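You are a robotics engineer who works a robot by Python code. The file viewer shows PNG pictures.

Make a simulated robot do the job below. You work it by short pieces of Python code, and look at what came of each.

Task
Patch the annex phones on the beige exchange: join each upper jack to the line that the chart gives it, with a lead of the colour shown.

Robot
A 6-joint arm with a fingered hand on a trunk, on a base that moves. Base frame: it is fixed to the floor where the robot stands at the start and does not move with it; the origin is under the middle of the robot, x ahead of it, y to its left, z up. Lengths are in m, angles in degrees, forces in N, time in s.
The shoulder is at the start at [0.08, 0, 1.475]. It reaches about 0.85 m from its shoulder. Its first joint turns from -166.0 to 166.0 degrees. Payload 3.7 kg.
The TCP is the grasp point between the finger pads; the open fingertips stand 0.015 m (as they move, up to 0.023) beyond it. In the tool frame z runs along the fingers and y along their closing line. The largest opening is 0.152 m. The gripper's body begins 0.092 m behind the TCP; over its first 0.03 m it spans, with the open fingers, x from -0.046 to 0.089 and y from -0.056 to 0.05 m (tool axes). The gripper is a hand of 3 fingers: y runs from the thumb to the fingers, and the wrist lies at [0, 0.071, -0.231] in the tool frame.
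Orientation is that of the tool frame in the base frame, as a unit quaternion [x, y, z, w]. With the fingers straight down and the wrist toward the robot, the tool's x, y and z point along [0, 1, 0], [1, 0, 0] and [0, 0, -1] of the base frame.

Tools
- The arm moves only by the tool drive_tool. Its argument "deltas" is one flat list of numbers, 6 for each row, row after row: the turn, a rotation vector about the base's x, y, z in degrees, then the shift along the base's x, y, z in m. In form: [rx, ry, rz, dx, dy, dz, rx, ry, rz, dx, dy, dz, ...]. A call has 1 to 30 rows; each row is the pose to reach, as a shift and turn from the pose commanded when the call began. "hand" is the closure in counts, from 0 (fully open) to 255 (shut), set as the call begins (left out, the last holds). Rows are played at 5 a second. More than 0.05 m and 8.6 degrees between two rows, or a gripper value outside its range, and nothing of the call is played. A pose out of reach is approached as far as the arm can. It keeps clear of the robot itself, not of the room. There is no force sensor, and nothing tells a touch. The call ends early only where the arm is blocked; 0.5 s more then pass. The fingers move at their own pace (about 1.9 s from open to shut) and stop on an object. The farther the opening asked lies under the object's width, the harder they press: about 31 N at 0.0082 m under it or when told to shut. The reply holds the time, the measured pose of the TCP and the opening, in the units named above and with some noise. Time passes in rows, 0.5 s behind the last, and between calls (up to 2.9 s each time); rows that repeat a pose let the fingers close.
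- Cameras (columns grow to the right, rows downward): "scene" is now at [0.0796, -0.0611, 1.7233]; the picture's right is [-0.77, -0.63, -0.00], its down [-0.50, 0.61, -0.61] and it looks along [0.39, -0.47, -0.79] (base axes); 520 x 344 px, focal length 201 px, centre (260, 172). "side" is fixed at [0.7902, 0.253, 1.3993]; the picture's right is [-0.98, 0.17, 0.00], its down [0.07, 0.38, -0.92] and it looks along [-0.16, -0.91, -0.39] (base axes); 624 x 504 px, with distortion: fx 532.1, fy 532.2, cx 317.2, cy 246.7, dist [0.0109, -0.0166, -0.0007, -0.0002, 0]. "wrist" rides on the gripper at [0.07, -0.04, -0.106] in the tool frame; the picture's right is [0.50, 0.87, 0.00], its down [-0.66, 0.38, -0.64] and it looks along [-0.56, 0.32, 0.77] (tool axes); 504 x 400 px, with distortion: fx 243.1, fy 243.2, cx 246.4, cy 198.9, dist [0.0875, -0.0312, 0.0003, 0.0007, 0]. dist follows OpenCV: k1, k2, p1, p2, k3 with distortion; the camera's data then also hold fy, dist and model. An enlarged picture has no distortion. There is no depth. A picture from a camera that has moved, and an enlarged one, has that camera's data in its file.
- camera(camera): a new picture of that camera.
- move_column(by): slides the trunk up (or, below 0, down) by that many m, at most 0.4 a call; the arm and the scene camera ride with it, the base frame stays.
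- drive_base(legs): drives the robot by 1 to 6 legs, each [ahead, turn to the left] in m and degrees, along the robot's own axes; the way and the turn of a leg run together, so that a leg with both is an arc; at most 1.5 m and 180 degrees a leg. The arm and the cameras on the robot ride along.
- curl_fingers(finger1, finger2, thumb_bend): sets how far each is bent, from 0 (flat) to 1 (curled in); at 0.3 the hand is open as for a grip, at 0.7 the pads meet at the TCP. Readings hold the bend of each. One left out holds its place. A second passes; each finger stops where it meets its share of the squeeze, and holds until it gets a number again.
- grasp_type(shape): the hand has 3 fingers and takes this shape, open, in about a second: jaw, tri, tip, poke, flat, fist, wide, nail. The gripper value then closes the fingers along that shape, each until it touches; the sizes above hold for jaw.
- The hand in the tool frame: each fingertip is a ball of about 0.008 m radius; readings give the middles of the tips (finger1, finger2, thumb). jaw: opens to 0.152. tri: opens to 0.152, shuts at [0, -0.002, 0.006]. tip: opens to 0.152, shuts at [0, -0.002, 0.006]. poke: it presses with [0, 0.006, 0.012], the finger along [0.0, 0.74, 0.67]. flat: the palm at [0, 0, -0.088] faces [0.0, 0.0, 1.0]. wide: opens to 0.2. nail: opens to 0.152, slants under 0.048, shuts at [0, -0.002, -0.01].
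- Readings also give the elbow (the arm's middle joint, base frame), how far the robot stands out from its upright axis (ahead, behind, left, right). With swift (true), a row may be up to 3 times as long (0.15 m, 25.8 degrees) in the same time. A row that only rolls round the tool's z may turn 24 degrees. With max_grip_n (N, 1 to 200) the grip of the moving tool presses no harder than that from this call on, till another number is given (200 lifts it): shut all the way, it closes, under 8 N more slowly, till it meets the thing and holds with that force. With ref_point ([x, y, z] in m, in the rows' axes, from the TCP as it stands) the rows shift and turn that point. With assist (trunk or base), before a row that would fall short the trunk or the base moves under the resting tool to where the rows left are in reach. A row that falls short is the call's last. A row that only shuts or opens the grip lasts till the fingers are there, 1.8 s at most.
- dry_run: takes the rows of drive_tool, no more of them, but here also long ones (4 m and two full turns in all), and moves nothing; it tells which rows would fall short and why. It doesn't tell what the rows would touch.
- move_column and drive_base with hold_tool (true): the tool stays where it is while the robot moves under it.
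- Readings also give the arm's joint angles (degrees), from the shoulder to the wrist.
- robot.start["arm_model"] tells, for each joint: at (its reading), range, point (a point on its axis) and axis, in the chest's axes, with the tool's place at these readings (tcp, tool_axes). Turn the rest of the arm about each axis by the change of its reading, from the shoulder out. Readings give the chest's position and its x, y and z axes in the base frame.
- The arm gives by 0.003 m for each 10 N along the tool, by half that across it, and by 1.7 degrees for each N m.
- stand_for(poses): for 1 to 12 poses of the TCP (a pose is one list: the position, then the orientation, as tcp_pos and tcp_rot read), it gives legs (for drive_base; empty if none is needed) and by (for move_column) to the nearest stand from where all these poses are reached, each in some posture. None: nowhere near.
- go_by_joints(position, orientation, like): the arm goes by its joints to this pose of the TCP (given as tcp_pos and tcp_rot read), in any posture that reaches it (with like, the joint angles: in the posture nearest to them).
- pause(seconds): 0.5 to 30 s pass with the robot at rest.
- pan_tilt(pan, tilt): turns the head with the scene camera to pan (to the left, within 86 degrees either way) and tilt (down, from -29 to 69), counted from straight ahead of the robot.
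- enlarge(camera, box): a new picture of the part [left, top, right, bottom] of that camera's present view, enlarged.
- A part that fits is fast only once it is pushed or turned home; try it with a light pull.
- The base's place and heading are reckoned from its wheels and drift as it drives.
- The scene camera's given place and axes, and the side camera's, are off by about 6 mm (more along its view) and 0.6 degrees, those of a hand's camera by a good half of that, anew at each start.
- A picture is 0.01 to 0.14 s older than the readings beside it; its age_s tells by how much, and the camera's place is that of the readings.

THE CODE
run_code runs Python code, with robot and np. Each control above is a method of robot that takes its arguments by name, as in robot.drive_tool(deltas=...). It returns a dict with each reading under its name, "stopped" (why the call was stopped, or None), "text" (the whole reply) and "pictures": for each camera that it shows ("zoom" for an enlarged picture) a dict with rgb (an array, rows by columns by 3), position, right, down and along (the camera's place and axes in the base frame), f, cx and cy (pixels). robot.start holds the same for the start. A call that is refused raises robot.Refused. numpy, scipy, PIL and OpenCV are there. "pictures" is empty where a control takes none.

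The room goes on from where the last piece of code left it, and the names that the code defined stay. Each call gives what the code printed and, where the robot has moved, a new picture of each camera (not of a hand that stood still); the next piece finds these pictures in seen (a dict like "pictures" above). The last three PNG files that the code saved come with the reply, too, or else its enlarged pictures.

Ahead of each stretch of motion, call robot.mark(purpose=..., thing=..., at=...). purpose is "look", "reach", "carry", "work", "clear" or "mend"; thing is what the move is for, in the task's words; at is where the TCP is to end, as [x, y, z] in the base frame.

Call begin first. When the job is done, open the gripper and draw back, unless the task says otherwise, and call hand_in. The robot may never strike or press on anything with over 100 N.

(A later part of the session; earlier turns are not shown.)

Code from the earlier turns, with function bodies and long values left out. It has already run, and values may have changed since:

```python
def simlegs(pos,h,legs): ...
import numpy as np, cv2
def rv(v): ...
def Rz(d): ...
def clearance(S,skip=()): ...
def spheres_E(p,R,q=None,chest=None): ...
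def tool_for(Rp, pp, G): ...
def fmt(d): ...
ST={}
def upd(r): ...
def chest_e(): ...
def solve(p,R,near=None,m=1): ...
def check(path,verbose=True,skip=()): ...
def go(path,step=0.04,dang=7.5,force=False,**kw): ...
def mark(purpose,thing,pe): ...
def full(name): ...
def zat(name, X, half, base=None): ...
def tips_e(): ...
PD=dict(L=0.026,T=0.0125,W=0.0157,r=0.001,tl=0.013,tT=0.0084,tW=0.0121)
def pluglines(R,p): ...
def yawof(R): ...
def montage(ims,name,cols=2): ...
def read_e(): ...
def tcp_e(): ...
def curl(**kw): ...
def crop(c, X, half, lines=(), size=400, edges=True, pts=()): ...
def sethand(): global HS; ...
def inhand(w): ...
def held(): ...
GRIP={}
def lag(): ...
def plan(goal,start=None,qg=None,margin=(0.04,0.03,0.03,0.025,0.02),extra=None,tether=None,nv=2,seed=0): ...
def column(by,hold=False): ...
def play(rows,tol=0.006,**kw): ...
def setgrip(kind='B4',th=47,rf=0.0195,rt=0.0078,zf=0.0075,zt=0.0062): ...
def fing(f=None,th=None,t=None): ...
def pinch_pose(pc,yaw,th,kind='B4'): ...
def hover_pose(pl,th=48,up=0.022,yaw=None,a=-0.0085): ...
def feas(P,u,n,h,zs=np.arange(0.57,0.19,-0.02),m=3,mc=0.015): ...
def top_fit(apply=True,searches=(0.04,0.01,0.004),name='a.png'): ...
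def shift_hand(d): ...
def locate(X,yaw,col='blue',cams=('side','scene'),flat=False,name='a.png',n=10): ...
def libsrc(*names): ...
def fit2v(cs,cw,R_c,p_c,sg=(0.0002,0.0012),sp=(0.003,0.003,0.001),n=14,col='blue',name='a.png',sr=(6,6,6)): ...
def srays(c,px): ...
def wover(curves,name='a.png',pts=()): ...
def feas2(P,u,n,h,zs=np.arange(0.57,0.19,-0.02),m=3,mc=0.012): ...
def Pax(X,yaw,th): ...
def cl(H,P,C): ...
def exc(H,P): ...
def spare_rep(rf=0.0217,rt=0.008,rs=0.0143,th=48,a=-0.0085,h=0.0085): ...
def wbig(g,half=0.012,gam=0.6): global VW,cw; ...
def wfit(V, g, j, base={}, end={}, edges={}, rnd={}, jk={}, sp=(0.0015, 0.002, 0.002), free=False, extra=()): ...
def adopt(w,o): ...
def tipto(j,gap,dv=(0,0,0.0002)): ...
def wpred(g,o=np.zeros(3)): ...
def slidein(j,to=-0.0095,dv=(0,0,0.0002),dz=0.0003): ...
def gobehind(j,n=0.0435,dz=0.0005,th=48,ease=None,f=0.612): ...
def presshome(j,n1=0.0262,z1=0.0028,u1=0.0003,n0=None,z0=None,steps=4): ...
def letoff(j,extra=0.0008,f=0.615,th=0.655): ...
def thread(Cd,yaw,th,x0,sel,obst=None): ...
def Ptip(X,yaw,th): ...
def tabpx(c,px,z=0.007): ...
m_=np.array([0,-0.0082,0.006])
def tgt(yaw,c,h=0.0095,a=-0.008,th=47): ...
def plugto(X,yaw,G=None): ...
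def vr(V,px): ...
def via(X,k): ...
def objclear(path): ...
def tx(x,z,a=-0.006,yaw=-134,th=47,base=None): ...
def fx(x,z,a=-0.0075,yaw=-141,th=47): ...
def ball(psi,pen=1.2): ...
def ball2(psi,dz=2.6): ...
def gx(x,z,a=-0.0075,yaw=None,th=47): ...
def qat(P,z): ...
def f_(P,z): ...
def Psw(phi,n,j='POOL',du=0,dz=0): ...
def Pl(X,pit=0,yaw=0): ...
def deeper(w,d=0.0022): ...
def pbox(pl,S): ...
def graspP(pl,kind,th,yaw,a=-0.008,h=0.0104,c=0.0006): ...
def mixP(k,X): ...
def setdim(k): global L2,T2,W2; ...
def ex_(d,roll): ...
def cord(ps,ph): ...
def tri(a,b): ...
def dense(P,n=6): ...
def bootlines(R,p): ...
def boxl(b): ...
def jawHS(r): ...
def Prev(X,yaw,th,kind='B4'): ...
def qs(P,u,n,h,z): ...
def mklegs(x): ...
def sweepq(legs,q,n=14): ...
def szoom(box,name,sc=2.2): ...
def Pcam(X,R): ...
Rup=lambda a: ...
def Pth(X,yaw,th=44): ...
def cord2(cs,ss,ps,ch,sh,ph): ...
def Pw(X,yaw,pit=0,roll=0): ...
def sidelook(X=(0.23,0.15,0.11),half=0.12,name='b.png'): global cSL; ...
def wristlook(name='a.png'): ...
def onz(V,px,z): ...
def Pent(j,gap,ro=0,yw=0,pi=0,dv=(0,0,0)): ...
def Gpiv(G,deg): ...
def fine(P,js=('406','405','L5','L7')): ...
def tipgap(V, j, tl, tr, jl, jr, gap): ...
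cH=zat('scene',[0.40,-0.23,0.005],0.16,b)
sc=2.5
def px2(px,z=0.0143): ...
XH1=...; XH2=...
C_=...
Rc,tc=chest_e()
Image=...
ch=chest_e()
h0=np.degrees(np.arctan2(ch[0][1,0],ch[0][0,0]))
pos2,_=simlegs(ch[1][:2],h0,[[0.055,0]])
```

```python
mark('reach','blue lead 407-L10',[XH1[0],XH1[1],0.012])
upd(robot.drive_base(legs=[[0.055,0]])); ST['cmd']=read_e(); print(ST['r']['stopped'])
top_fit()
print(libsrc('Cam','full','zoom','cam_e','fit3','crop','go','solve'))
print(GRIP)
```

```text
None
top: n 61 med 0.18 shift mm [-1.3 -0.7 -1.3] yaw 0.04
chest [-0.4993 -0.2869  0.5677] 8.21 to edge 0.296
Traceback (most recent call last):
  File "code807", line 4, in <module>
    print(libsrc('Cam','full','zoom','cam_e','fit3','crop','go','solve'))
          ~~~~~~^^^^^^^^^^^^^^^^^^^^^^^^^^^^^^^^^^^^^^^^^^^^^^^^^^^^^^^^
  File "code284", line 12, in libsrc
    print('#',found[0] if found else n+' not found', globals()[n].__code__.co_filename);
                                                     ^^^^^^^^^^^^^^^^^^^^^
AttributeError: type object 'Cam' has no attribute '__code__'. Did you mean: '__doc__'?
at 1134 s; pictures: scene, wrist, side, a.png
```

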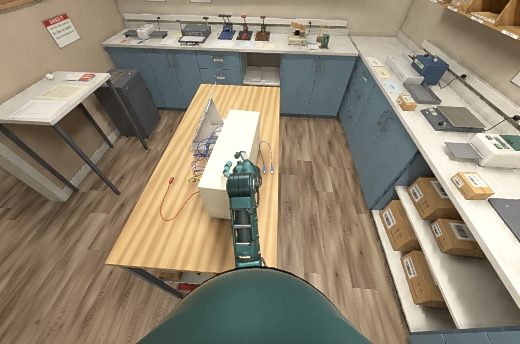

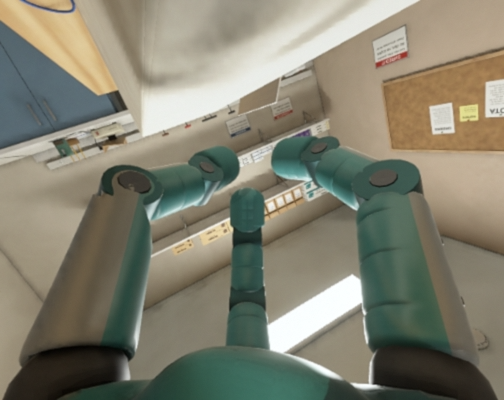

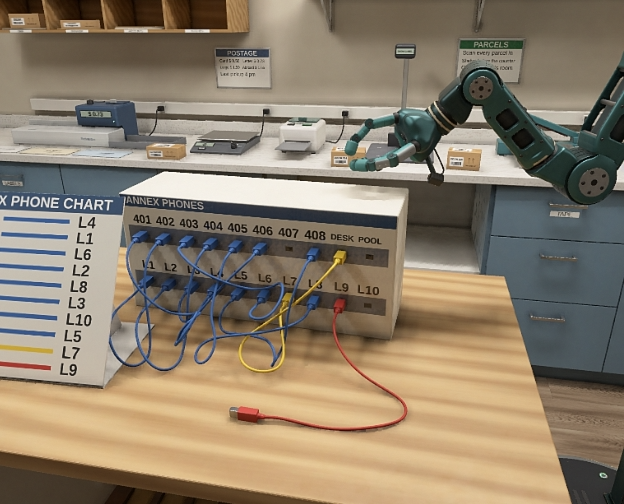

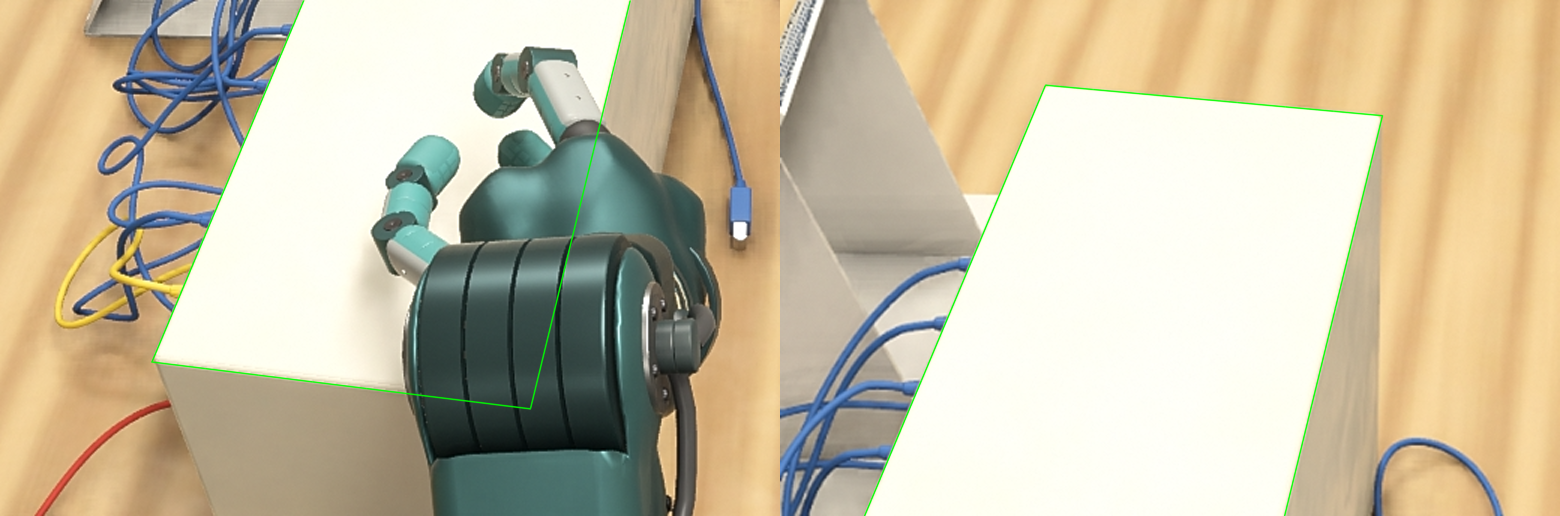

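```python
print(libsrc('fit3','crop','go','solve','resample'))
print(GRIP)
hb=full('scene')
wH1=locate(XH1,186,cams=('scene',),name=None,n=5); wH2=locate(XH2,186,cams=('scene',),name=None,n=5)
c=zat('scene',[0.31,-0.228,0.007],0.04,hb)
montage([crop(c,np.array([0.31,-0.228,0.007]),0.05,pluglines(*wH1)+pluglines(*wH2),size=700),crop(c,np.array([0.31,-0.228,0.007]),0.05,[],size=700)],'a.png')
Rc,tc=chest_e()
for th in (48,52,55):
    for y in (4,8,12):
        P=pinch_pose(wH1[1]+[0,0,0.003],y,th); print(th,y,feas2(P,tc[0],tc[1],yawof(Rc)),feas2((P[0]+[0,0,0.03],P[1]),tc[0],tc[1],yawof(Rc)))
```

```text
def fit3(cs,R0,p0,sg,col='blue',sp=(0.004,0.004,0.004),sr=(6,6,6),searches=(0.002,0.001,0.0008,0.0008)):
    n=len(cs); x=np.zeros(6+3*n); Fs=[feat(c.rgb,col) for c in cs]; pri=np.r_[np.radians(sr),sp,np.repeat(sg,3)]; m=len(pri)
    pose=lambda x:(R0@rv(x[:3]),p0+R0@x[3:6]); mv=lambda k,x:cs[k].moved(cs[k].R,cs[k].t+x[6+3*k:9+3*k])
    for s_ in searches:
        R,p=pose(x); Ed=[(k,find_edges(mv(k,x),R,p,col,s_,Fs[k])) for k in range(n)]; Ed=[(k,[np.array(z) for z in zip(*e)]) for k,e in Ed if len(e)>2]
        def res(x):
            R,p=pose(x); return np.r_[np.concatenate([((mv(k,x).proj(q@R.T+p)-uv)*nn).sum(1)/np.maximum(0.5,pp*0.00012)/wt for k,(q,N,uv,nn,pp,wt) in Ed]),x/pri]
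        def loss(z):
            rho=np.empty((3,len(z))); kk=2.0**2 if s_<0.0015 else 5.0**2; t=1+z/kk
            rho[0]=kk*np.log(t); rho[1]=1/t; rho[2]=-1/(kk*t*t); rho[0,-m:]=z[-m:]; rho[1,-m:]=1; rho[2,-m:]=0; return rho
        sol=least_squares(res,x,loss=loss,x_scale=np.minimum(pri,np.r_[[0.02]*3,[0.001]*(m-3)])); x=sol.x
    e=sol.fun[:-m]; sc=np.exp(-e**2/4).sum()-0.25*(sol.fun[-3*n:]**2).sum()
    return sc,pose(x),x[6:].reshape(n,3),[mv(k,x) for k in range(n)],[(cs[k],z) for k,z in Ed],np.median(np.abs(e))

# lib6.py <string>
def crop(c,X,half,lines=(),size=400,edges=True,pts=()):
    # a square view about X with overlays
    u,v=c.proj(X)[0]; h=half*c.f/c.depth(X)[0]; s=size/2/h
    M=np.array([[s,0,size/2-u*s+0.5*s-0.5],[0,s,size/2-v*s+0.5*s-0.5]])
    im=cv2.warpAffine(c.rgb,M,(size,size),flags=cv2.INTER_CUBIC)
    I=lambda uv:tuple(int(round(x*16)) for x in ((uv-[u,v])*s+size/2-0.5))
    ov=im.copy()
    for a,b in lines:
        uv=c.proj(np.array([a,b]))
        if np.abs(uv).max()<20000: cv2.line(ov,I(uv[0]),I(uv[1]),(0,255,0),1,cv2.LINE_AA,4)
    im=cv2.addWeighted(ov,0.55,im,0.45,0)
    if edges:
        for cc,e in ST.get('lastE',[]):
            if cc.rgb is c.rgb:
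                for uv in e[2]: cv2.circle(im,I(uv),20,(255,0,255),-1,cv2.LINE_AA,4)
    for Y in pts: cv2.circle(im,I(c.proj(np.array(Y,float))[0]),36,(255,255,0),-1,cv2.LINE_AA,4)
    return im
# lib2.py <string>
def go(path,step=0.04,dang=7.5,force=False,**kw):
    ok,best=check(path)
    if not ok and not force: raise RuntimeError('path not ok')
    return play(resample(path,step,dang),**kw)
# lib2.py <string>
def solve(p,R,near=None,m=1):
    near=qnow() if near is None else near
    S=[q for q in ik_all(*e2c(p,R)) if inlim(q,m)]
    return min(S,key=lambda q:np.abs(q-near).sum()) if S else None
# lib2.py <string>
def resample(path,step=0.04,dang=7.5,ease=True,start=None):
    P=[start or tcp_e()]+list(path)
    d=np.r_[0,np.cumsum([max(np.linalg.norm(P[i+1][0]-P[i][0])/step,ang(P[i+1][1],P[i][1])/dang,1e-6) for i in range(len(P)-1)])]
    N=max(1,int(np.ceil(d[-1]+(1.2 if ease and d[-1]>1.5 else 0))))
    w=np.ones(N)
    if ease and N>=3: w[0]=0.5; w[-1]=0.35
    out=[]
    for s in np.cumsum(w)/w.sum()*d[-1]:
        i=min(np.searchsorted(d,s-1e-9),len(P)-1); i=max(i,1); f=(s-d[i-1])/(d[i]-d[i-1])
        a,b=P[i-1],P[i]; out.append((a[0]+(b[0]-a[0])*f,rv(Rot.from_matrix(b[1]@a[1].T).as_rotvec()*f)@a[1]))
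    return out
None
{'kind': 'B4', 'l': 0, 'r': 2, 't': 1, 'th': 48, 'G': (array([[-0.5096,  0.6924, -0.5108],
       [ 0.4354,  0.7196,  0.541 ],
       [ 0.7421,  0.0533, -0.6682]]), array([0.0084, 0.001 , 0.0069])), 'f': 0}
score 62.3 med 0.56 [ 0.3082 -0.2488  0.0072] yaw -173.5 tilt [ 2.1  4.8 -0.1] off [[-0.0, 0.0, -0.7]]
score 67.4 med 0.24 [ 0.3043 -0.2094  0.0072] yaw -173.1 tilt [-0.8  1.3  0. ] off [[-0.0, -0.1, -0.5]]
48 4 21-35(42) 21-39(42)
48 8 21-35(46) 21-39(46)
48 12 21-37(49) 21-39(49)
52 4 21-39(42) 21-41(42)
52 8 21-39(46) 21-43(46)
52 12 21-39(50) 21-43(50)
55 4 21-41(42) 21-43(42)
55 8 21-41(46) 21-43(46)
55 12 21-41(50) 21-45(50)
at 1134 s; pictures: a.png
```

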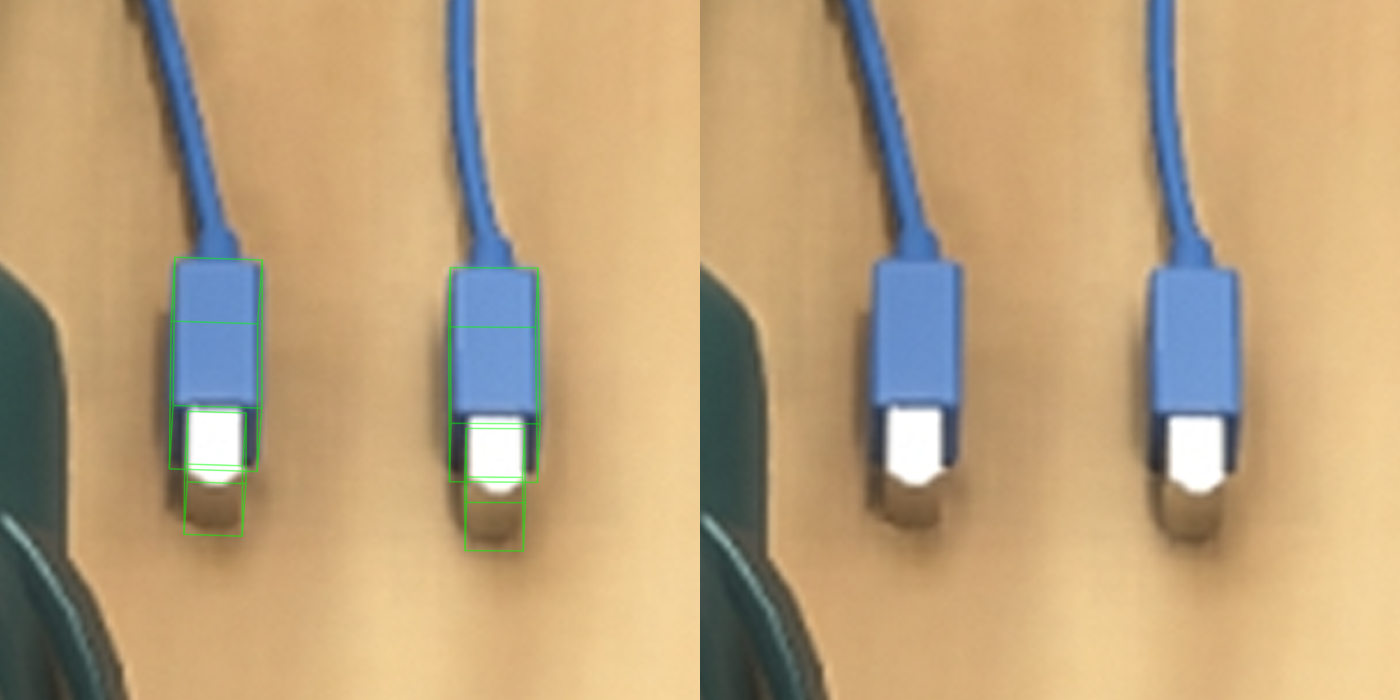

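```python
pl=(Rz(6.5),wH1[1].copy()); setgrip('B4',48)
Ph=hover_pose(pl,th=48,up=0.030,a=0.002,yaw=6.5); D=0.245
path=plan((Ph[0]+[0,0,D],Ph[1]))
ok,_=check(path)
# clearance during the descent
qg=solve(Ph[0]+[0,0,D],Ph[1]); Rc,tc=chest_e()
for dz in (0,0.08,0.16,D):
    print(dz,fmt(clearance(spheres_E(Ph[0]+[0,0,D-dz],Ph[1],qg,(Rc,tc-[0,0,dz])))))
if ok:
    mark('reach',ST['what'],Ph[0]); go(path); curl(finger1=0.612,finger2=0.668,thumb_bend=0.70); sethand(); print(ST['r']['fingertips'],chest_e()[1],read_e()[0]-Ph[0])
    column(Ph[0][2]-read_e()[0][2]); print(read_e()[0]-Ph[0],chest_e()[1])
```

```text
plan len 0.27 clear(table,exch,chart,plugs,cables) [201.  25. 325. 147. 180.] mid [206.  46. 325. 177. 211.] tcp lo [ 0.09 -0.26  0.28] hi [ 0.31 -0.12  0.3 ]
ok qmin [  -7.   15.   41.  -24. -107.  -52.] qmax [  4.  64. 122. -14. -86. -41.] end [  4.  64.  41. -24. -86. -41.] jump 1.7 {'table': 201, 'exch': 26, 'chart': 325, 'plugs': 150}
0 {'table': 270, 'exch': 83, 'chart': 334, 'plugs': 250}
0.08 {'table': 190, 'exch': 47, 'chart': 334, 'plugs': 215}
0.16 {'table': 110, 'exch': 47, 'chart': 329, 'plugs': 203}
0.245 {'table': 25, 'exch': 32, 'chart': 306, 'plugs': 200}
ok qmin [  -7.   15.   41.  -24. -107.  -52.] qmax [  4.  64. 122. -14. -86. -41.] end [  4.  64.  41. -24. -86. -41.] jump 1.7 {'table': 201, 'exch': 26, 'chart': 325, 'plugs': 150}
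off target [-0.0055 -0.0016  0.0039] 0.28
[[0.0223, 0.0114, 0.0059], [-0.0135, 0.0079, 0.0062], [0.0006, -0.0082, 0.0058]] [-0.5057 -0.2869  0.5678] [-0.006  -0.0004  0.2479]
[-0.0065  0.0003  0.0023] [-0.5056 -0.2881  0.3238]
at 1141 s; pictures: scene, wrist, side
```

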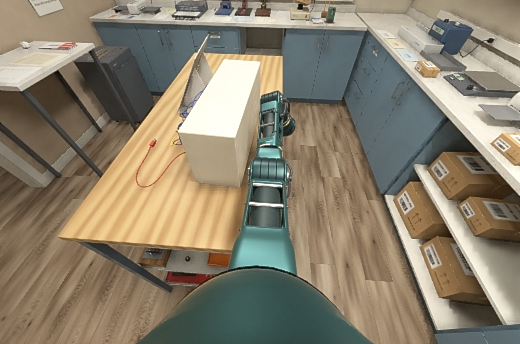

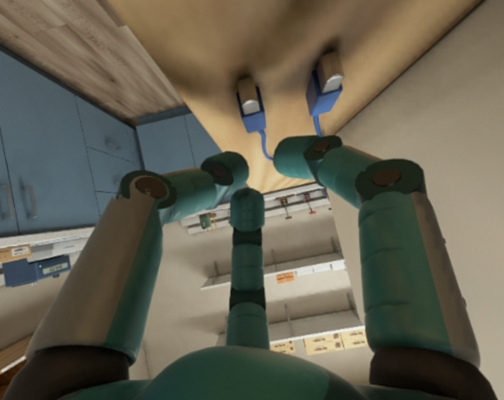

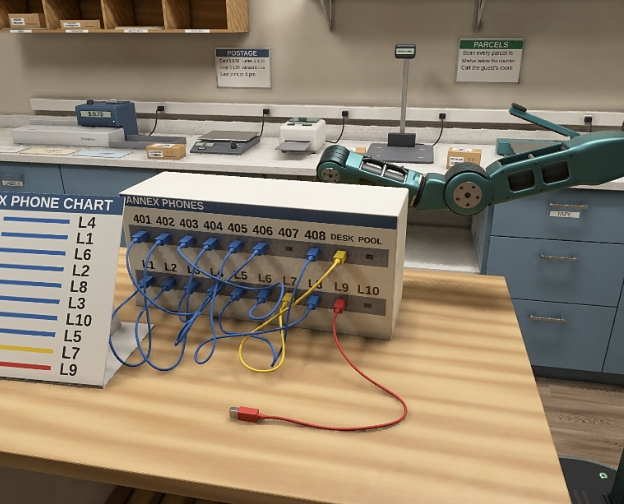

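```python
print('tcp_e-read',(tcp_e()[0]-read_e()[0])*1e3)
cH_=c
for w_,nm in ((wH1,'a.png'),(wH2,'b.png')):
    cw=zat('wrist',w_[1],0.04)
    w,off=fit2v(cH_,cw,Rz(186.5),w_[1],sg=(0.0002,0.004),sp=(0.0006,0.0006,0.0003),n=10,name=nm,sr=(3,3,4))
    if nm=='a.png': offH=off
```

```text
tcp_e-read [ 6.5151 -0.2751 -5.2818]
score 49.9 [ 0.3103 -0.2473  0.0064] yaw -173.6 tilt [ 0.5 -0.2  0. ] off [[-0.0, 0.0, 0.0], [-4.4, -1.1, 4.8]]
tips (a,t,z) [[11.9, -13.1, 38.3], [-5.1, 14.2, 54.5], [9.4, 16.0, 38.9]]
score 43.6 [ 0.3045 -0.2095  0.0071] yaw -173.9 tilt [-1.3  0.3  0. ] off [[0.0, 0.0, 0.0], [-7.6, -3.3, 6.6]]
tips (a,t,z) [[13.8, 27.0, 40.1], [-3.4, 54.2, 56.3], [11.1, 56.1, 40.6]]
at 1141 s; pictures: a.png, b.png
```

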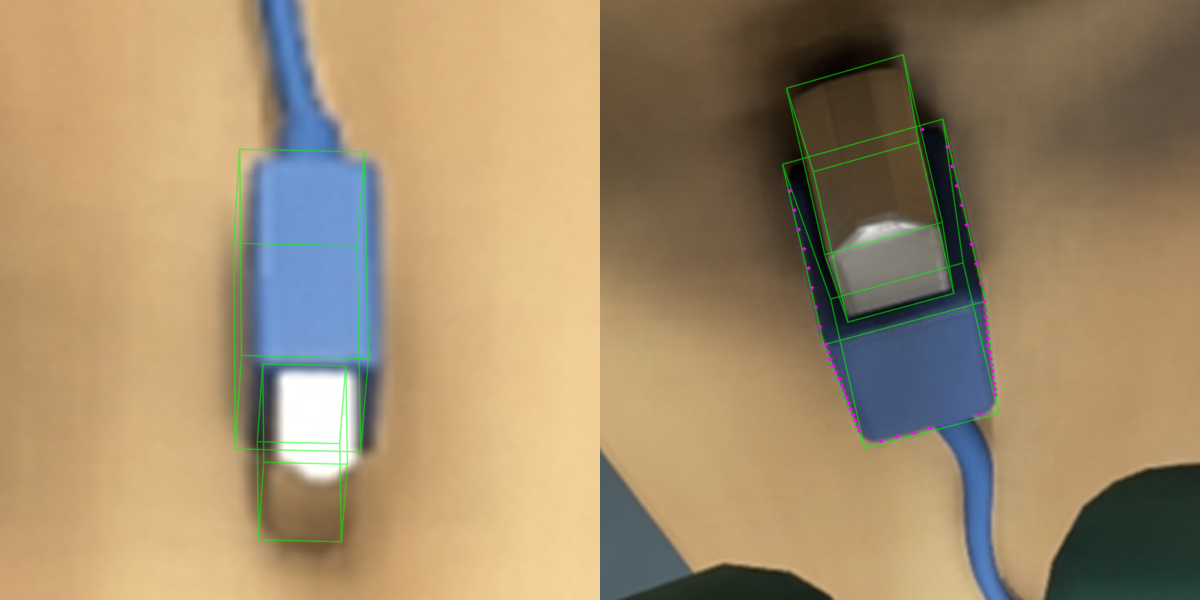

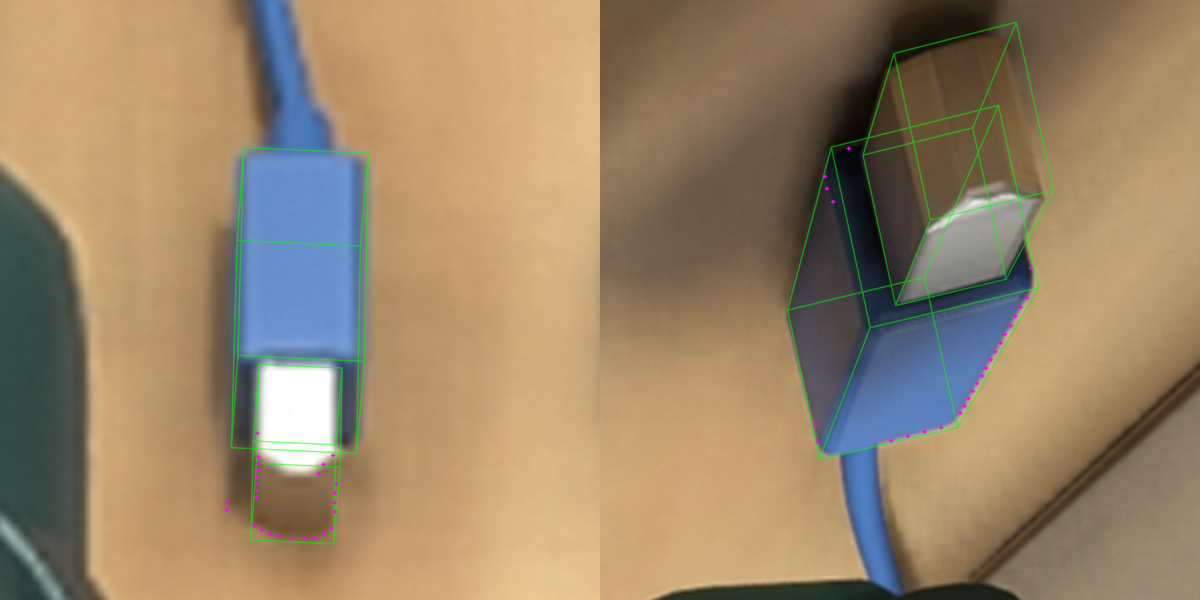

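```python
shift_hand(np.array([-0.0069,-0.0028,0.0057]))
pl=(Rz(6.5),wH1[1].copy()); Rp=pl[0]
Pt=tgt(6.5,0.0011,h=0.0108,a=0.0,th=48); p,R=tcp_e(); d=Pt[0]-p; print(d*1e3)
rows=[(p+d*[0.7,0.7,0.2],Pt[1]),(p+d*[1,1,0.55],Pt[1]),(p+d*[1,1,0.85],Pt[1]),Pt]
ok,_=check(rows)
if ok:
    mark('reach',ST['what'],Pt[0]); play(rows); lag()
    cw=zat('wrist',wH1[1],0.04); ST['lastE']=[]
    montage([crop(cw,wH1[1],0.035,pluglines(*wH1),size=700,pts=tips_e())],'a.png'); print(((tips_e()-pl[1]*[1,1,0])@Rp*1e3).round(1))
```

```text
[  9.2254   2.9075 -29.0263]
ok qmin [  4.  66.  26. -25. -82. -39.] qmax [  4.  68.  35. -24. -76. -36.] end [  4.  68.  26. -25. -76. -36.] jump 6.7 {'table': 3, 'exch': 30, 'chart': 303, 'plugs': 194}
lag mm [ 0.8 -1.4 -2.3] rot [-0.3 -0.3 -0.1] tips [[0.0223, 0.0132, 0.0074], [-0.0135, 0.0079, 0.0062], [0.0006, -0.0082, 0.0058]]
[[ -1.   16.3  10.1]
 [ 14.  -12.4  26.3]
 [ -0.5 -14.2  10.7]]
at 1142 s; pictures: scene, wrist, side, a.png
```

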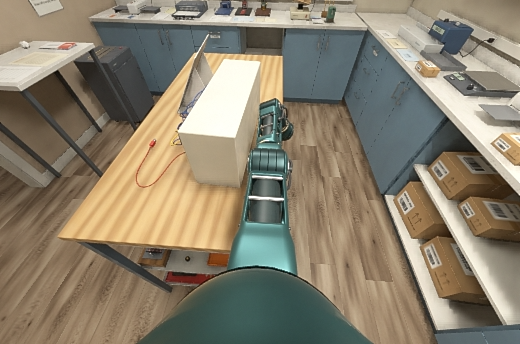

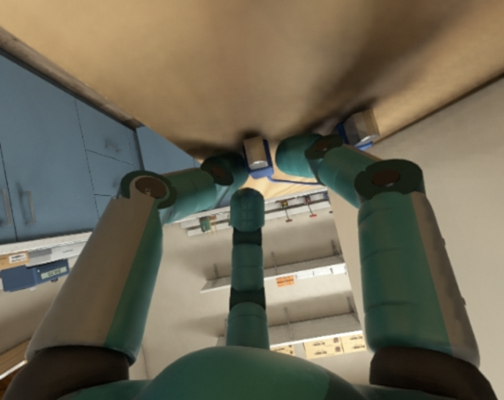

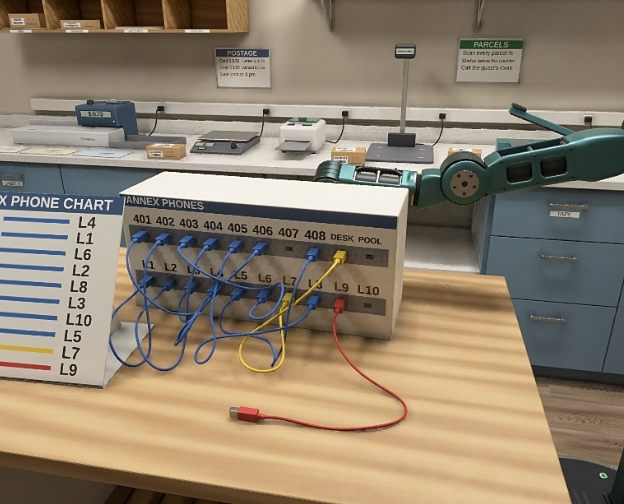

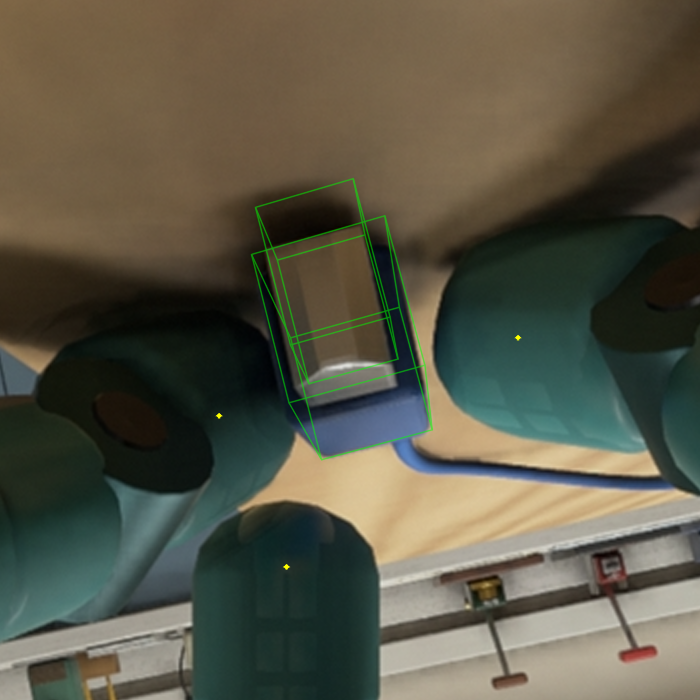

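```python
p,R=tcp_e(); play([(p+[0,0,0.0015],R)])
fing(f=0.74,th=0.70); T=np.array(ST['r']['fingertips']); ap=1e3*np.linalg.norm(T[0]-T[2]); print(ST['r']['bend'],T.tolist(),round(ap,1))
mid=tips_e()[[0,2]].mean(0); inhand((pl[0],pl[1]+[0,0,0.002]+Rp[:,1]*((mid-pl[1])@Rp[:,1])))
if 23.5<ap<26:
    mark('carry',ST['what'],[0.09,-0.215,0.42]); column(0.244); T=np.array(ST['r']['fingertips']); print(round(1e3*np.linalg.norm(T[0]-T[2]),1),read_e()[0],tcp_e()[0],chest_e()[1])
    cw=zat('wrist',held()[1],0.04); montage([crop(cw,held()[1],0.035,pluglines(held()[0]@Rz(180),held()[1]),size=600,pts=tips_e())],'a.png')
    Image.fromarray(zat('scene',[0.25,-0.22,0.15],0.25).rgb).resize((1040,688)).save('b.png')
```

```text
[0.64, 0.66, 0.69] [[0.0159, 0.0095, 0.0084], [-0.0135, 0.0079, 0.0062], [0.0006, -0.0082, 0.0058]] 23.5
24.0 [ 0.3102 -0.2592  0.2634] [ 0.3084 -0.2579  0.2648] [-0.5051 -0.2897  0.5629]
at 1149 s; pictures: scene, wrist, side, a.png, b.png
```

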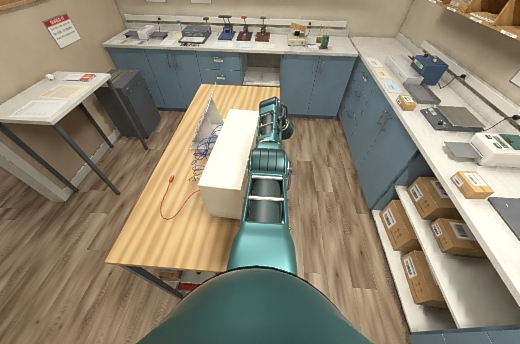

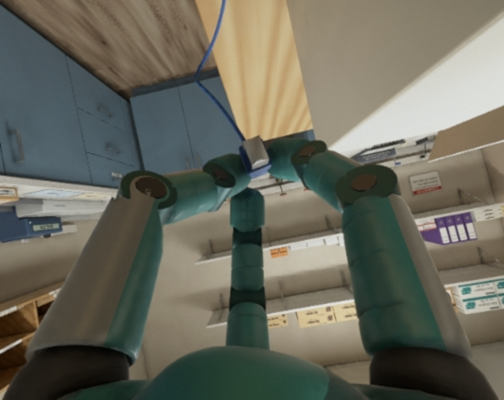

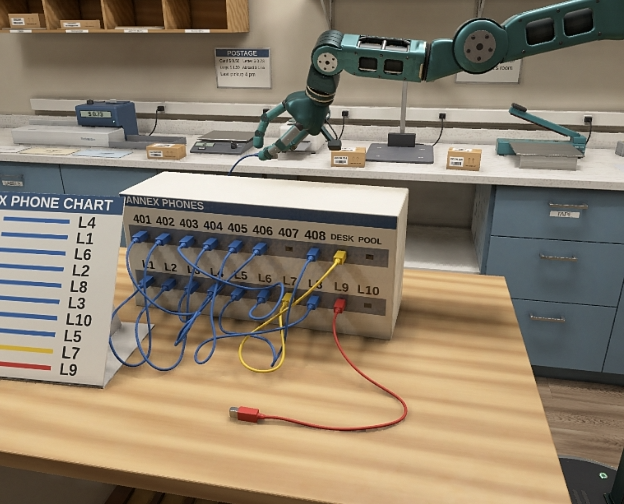

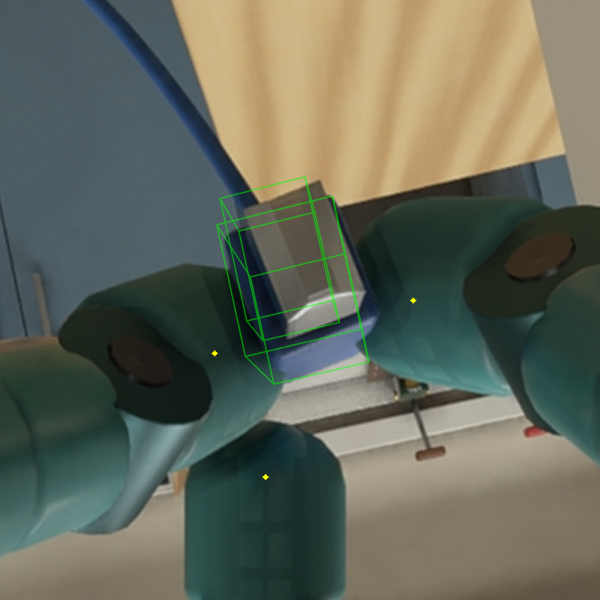

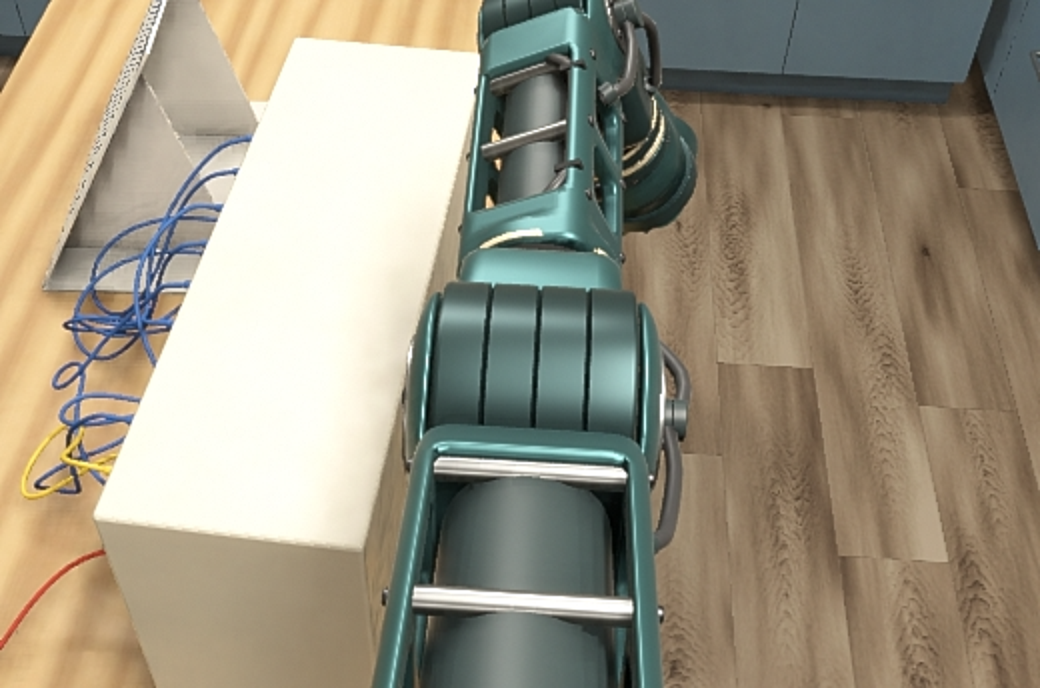

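```python
def Pp(X,yaw,pit=0,roll=0): return tool_for(Rz(yaw)@rv([0,-np.radians(pit),0])@rv([np.radians(roll),0,0]),np.array(X,float),ST['G'])
Rc,tc=chest_e(); h0=yawof(Rc)
for X,y,pit in [((0.16,-0.225,0.44),15,30),((0.16,-0.225,0.44),15,38),((0.14,-0.225,0.43),20,35),((0.12,-0.225,0.43),20,42)]: print(X,y,pit,feas(Pp(X,y,pit),tc[0],tc[1],h0))
for d in (0.2,0.25,0.3):
    pos,_=simlegs(tc[:2],h0,[[-d,0]]); print('d',d,pos)
    for X,y,pit in [((-0.15,-0.2,0.42),15,42),((-0.16,-0.1,0.42),20,40),((-0.17,0.0,0.41),20,40),((-0.17,0.0,0.41),25,35),((-0.18,0.08,0.34),25,30),((-0.18,0.15,0.26),30,20),((-0.17,0.17,0.2),40,10),((-0.165,0.12,0.1),65,0),((-0.16,0.08,0.007),70,0),((-0.16,0.08,0.007),80,0),((-0.16,0.08,0.007),90,0),((-0.16,0.14,0.007),70,0),((-0.16,0.14,0.007),80,0)]:
        print('   ',X,y,pit,feas(Pp(X,y,pit),pos[0],pos[1],h0))
Image.fromarray(full('wrist').rgb).save('a.png')
```

```text
(0.16, -0.225, 0.44) 15 30 55-57
(0.16, -0.225, 0.44) 15 38 47-57
(0.14, -0.225, 0.43) 20 35 51-57
(0.12, -0.225, 0.43) 20 42 47-57
d 0.2 [-0.703  -0.3183]
    (-0.15, -0.2, 0.42) 15 42   .  
    (-0.16, -0.1, 0.42) 20 40 51-57
    (-0.17, 0.0, 0.41) 20 40 47-57
    (-0.17, 0.0, 0.41) 25 35 53-57
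    (-0.18, 0.08, 0.34) 25 30 47-57
    (-0.18, 0.15, 0.26) 30 20 43-57
    (-0.17, 0.17, 0.2) 40 10 39-57
    (-0.165, 0.12, 0.1) 65 0 33-57
    (-0.16, 0.08, 0.007) 70 0 23-57
    (-0.16, 0.08, 0.007) 80 0 21-57
    (-0.16, 0.08, 0.007) 90 0 21-55
    (-0.16, 0.14, 0.007) 70 0 21-53
    (-0.16, 0.14, 0.007) 80 0 21-53
d 0.25 [-0.7525 -0.3254]
    (-0.15, -0.2, 0.42) 15 42 47-57
    (-0.16, -0.1, 0.42) 20 40 47-57
    (-0.17, 0.0, 0.41) 20 40 41-57
    (-0.17, 0.0, 0.41) 25 35 47-57
    (-0.18, 0.08, 0.34) 25 30 41-57
    (-0.18, 0.15, 0.26) 30 20 35-57
    (-0.17, 0.17, 0.2) 40 10 29-57
    (-0.165, 0.12, 0.1) 65 0 21-57
    (-0.16, 0.08, 0.007) 70 0 21-53
    (-0.16, 0.08, 0.007) 80 0 21-51
    (-0.16, 0.08, 0.007) 90 0 21-47
    (-0.16, 0.14, 0.007) 70 0 21-47
    (-0.16, 0.14, 0.007) 80 0 21-43
d 0.3 [-0.802  -0.3325]
    (-0.15, -0.2, 0.42) 15 42 41-57
    (-0.16, -0.1, 0.42) 20 40 41-57
    (-0.17, 0.0, 0.41) 20 40 29-57
    (-0.17, 0.0, 0.41) 25 35 39-57
    (-0.18, 0.08, 0.34) 25 30 29-57
    (-0.18, 0.15, 0.26) 30 20 21-57
    (-0.17, 0.17, 0.2) 40 10 21-57
    (-0.165, 0.12, 0.1) 65 0 21-49
    (-0.16, 0.08, 0.007) 70 0 21-43
    (-0.16, 0.08, 0.007) 80 0 21-39
    (-0.16, 0.08, 0.007) 90 0 21-33
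    (-0.16, 0.14, 0.007) 70 0 21-33
    (-0.16, 0.14, 0.007) 80 0 21-25
at 1149 s; pictures: a.png
```

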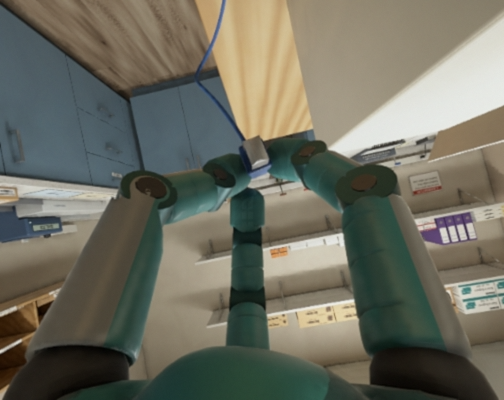

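```python
def path_pp(W,n=12):
    W=np.array(W,float); s=np.r_[0,np.cumsum(np.linalg.norm(np.diff(W[:,:3],axis=0),axis=1)+0.002*np.abs(np.diff(W[:,3:],axis=0)).sum(1))]
    from scipy.interpolate import PchipInterpolator
    f=PchipInterpolator(s,W); return [Pp(w[:3],*w[3:]) for w in f(np.linspace(0,s[-1],n*(len(W)-1)+1))[1:]]
X0=held()[1]
path=path_pp([[*X0,6.5,0],[0.25,-0.24,0.35,12,20],[0.11,-0.215,0.44,20,42]])
ok,_=check(path)
if ok:
    mark('carry',ST['what'],[-0.11,-0.24,0.44]); go(path,step=0.03,dang=6)
    zz=zat('side',[0.15,-0.2,0.33],0.2); Image.fromarray(zz.rgb).save('a.png')
    upd(robot.drive_base(legs=[[-0.21,0]])); ST['cmd']=read_e(); print(ST['r']['stopped'],chest_e()[1],held()[1])
```

```text
ok qmin [  4.  24.  42. -24. -96. -50.] qmax [  6.  62. 135.  -9. -83. -40.] end [  6.  24. 135.  -9. -96. -50.] jump 15.0 {'table': 208, 'exch': 77, 'chart': 337, 'plugs': 244}
ok qmin [  4.  24.  42. -24. -96. -50.] qmax [  6.  62. 135.  -9. -83. -40.] end [  6.  24. 135.  -9. -96. -50.] jump 15.0 {'table': 208, 'exch': 77, 'chart': 337, 'plugs': 244}
None [-0.7208 -0.3195  0.5627] [-0.1022 -0.2461  0.4394]
at 1155 s; pictures: scene, wrist, side, a.png
```

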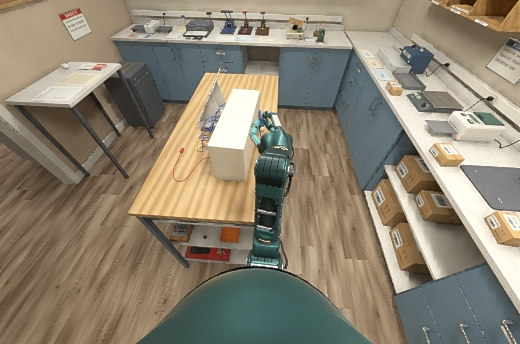

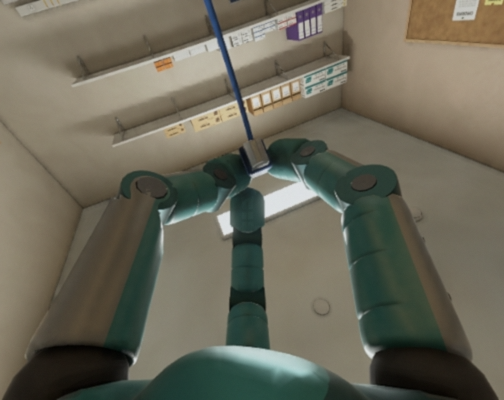

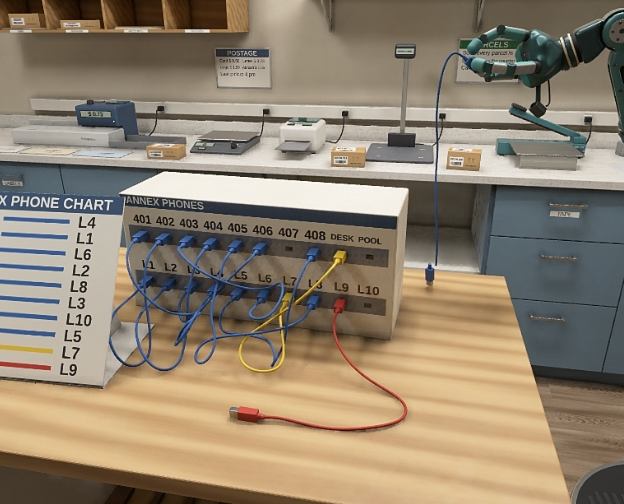

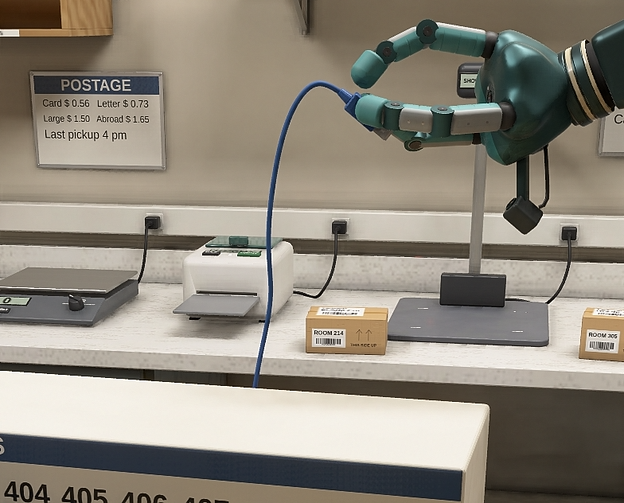

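```python
sidefull=full('side'); o,dd=sidefull.ray(429.5,273.); o=np.ravel(o); dd=np.ravel(dd); X=o+dd*(-0.225-o[1])/dd[1]; print(X)
cs=zat('side',X,0.05,sidefull); hb=full('scene'); cz=zat('scene',X,0.08,hb); ST['lastE']=[]
Rv=lambda y:Rz(y)@rv([0,np.pi/2,0])
montage([crop(cs,X,0.04,[],size=500),crop(cs,X,0.04,pluglines(Rv(20),X),size=500),crop(cz,X,0.08,[],size=500,pts=[X])],'a.png',cols=3)
o,dd=sidefull.ray(429.5,286.); o=np.ravel(o); dd=np.ravel(dd); print('tip',o+dd*(-0.225-o[1])/dd[1]); print(Rv(20).round(2))
```

```text
[-0.0481 -0.225   0.0308]
tip [-0.0503 -0.225   0.0014]
[[ 0.   -0.34  0.94]
 [ 0.    0.94  0.34]
 [-1.    0.    0.  ]]
at 1160 s; pictures: a.png
```

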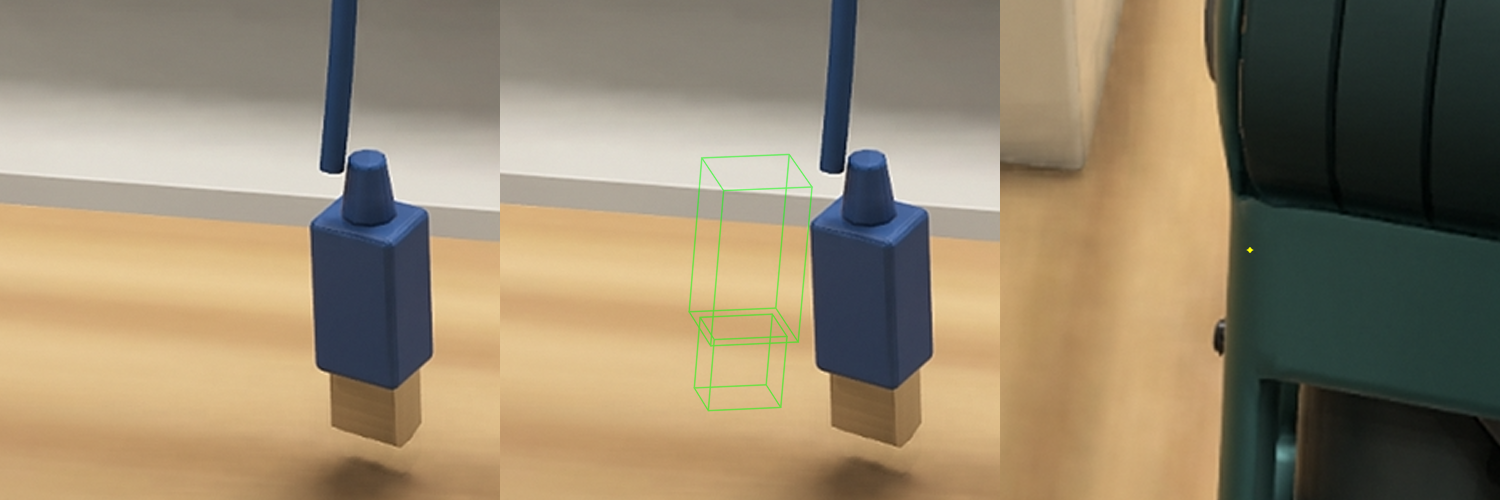

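```python
ims=[]
for k in range(4):
    cs=zat('side',X,0.06,sidefull); ims.append(crop(cs,X,0.05,[],size=380))
montage(ims,'a.png',cols=4)
```

```text
at 1165 s; pictures: a.png
```

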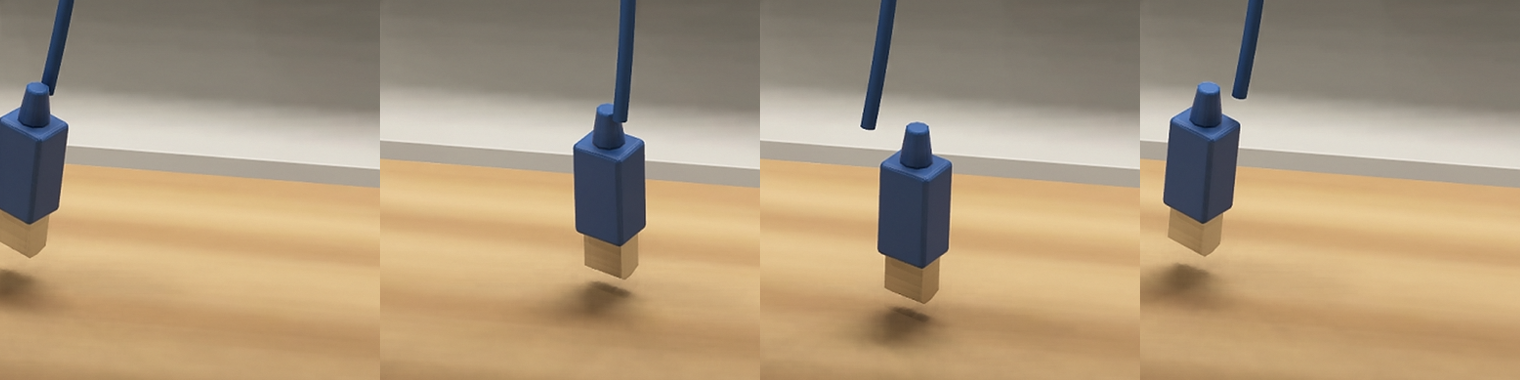

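```python
X0=held()[1]
path=path_pp([[*X0,20,42],[-0.128,-0.15,0.447,36,42],[-0.118,-0.06,0.44,54,42],[-0.117,-0.025,0.41,57,40],[-0.122,0.05,0.355,60,32],[-0.132,0.13,0.28,62,20],[-0.15,0.15,0.19,68,8],[-0.165,0.10,0.11,78,0]])
ok,_=check(path)
Rc,tc=chest_e(); print(feas(Pp((-0.168,0.07,0.007),82),tc[0],tc[1],yawof(Rc)))
if ok:
    mark('carry',ST['what'],[-0.168,0.07,0.012]); go(path,step=0.022,dang=5)
    print(held()[1]); Image.fromarray(zat('side',[-0.1,0.08,0.03],0.16).rgb).resize((1248,1008),Image.LANCZOS).save('a.png')
```

```text
ok qmin [-30.  24.  60. -10. -97. -80.] qmax [  6.  41. 136.  13. -68. -50.] end [-26.  37.  60.  -6. -68. -80.] jump 1.6 {'table': 105, 'exch': 130, 'chart': 523, 'plugs': 204}
21-57
ok qmin [-30.  24.  60. -10. -97. -80.] qmax [  6.  41. 136.  13. -68. -50.] end [-26.  37.  60.  -6. -68. -80.] jump 1.6 {'table': 105, 'exch': 130, 'chart': 523, 'plugs': 204}
[-0.165  0.1    0.11 ]
at 1172 s; pictures: scene, wrist, side, a.png
```

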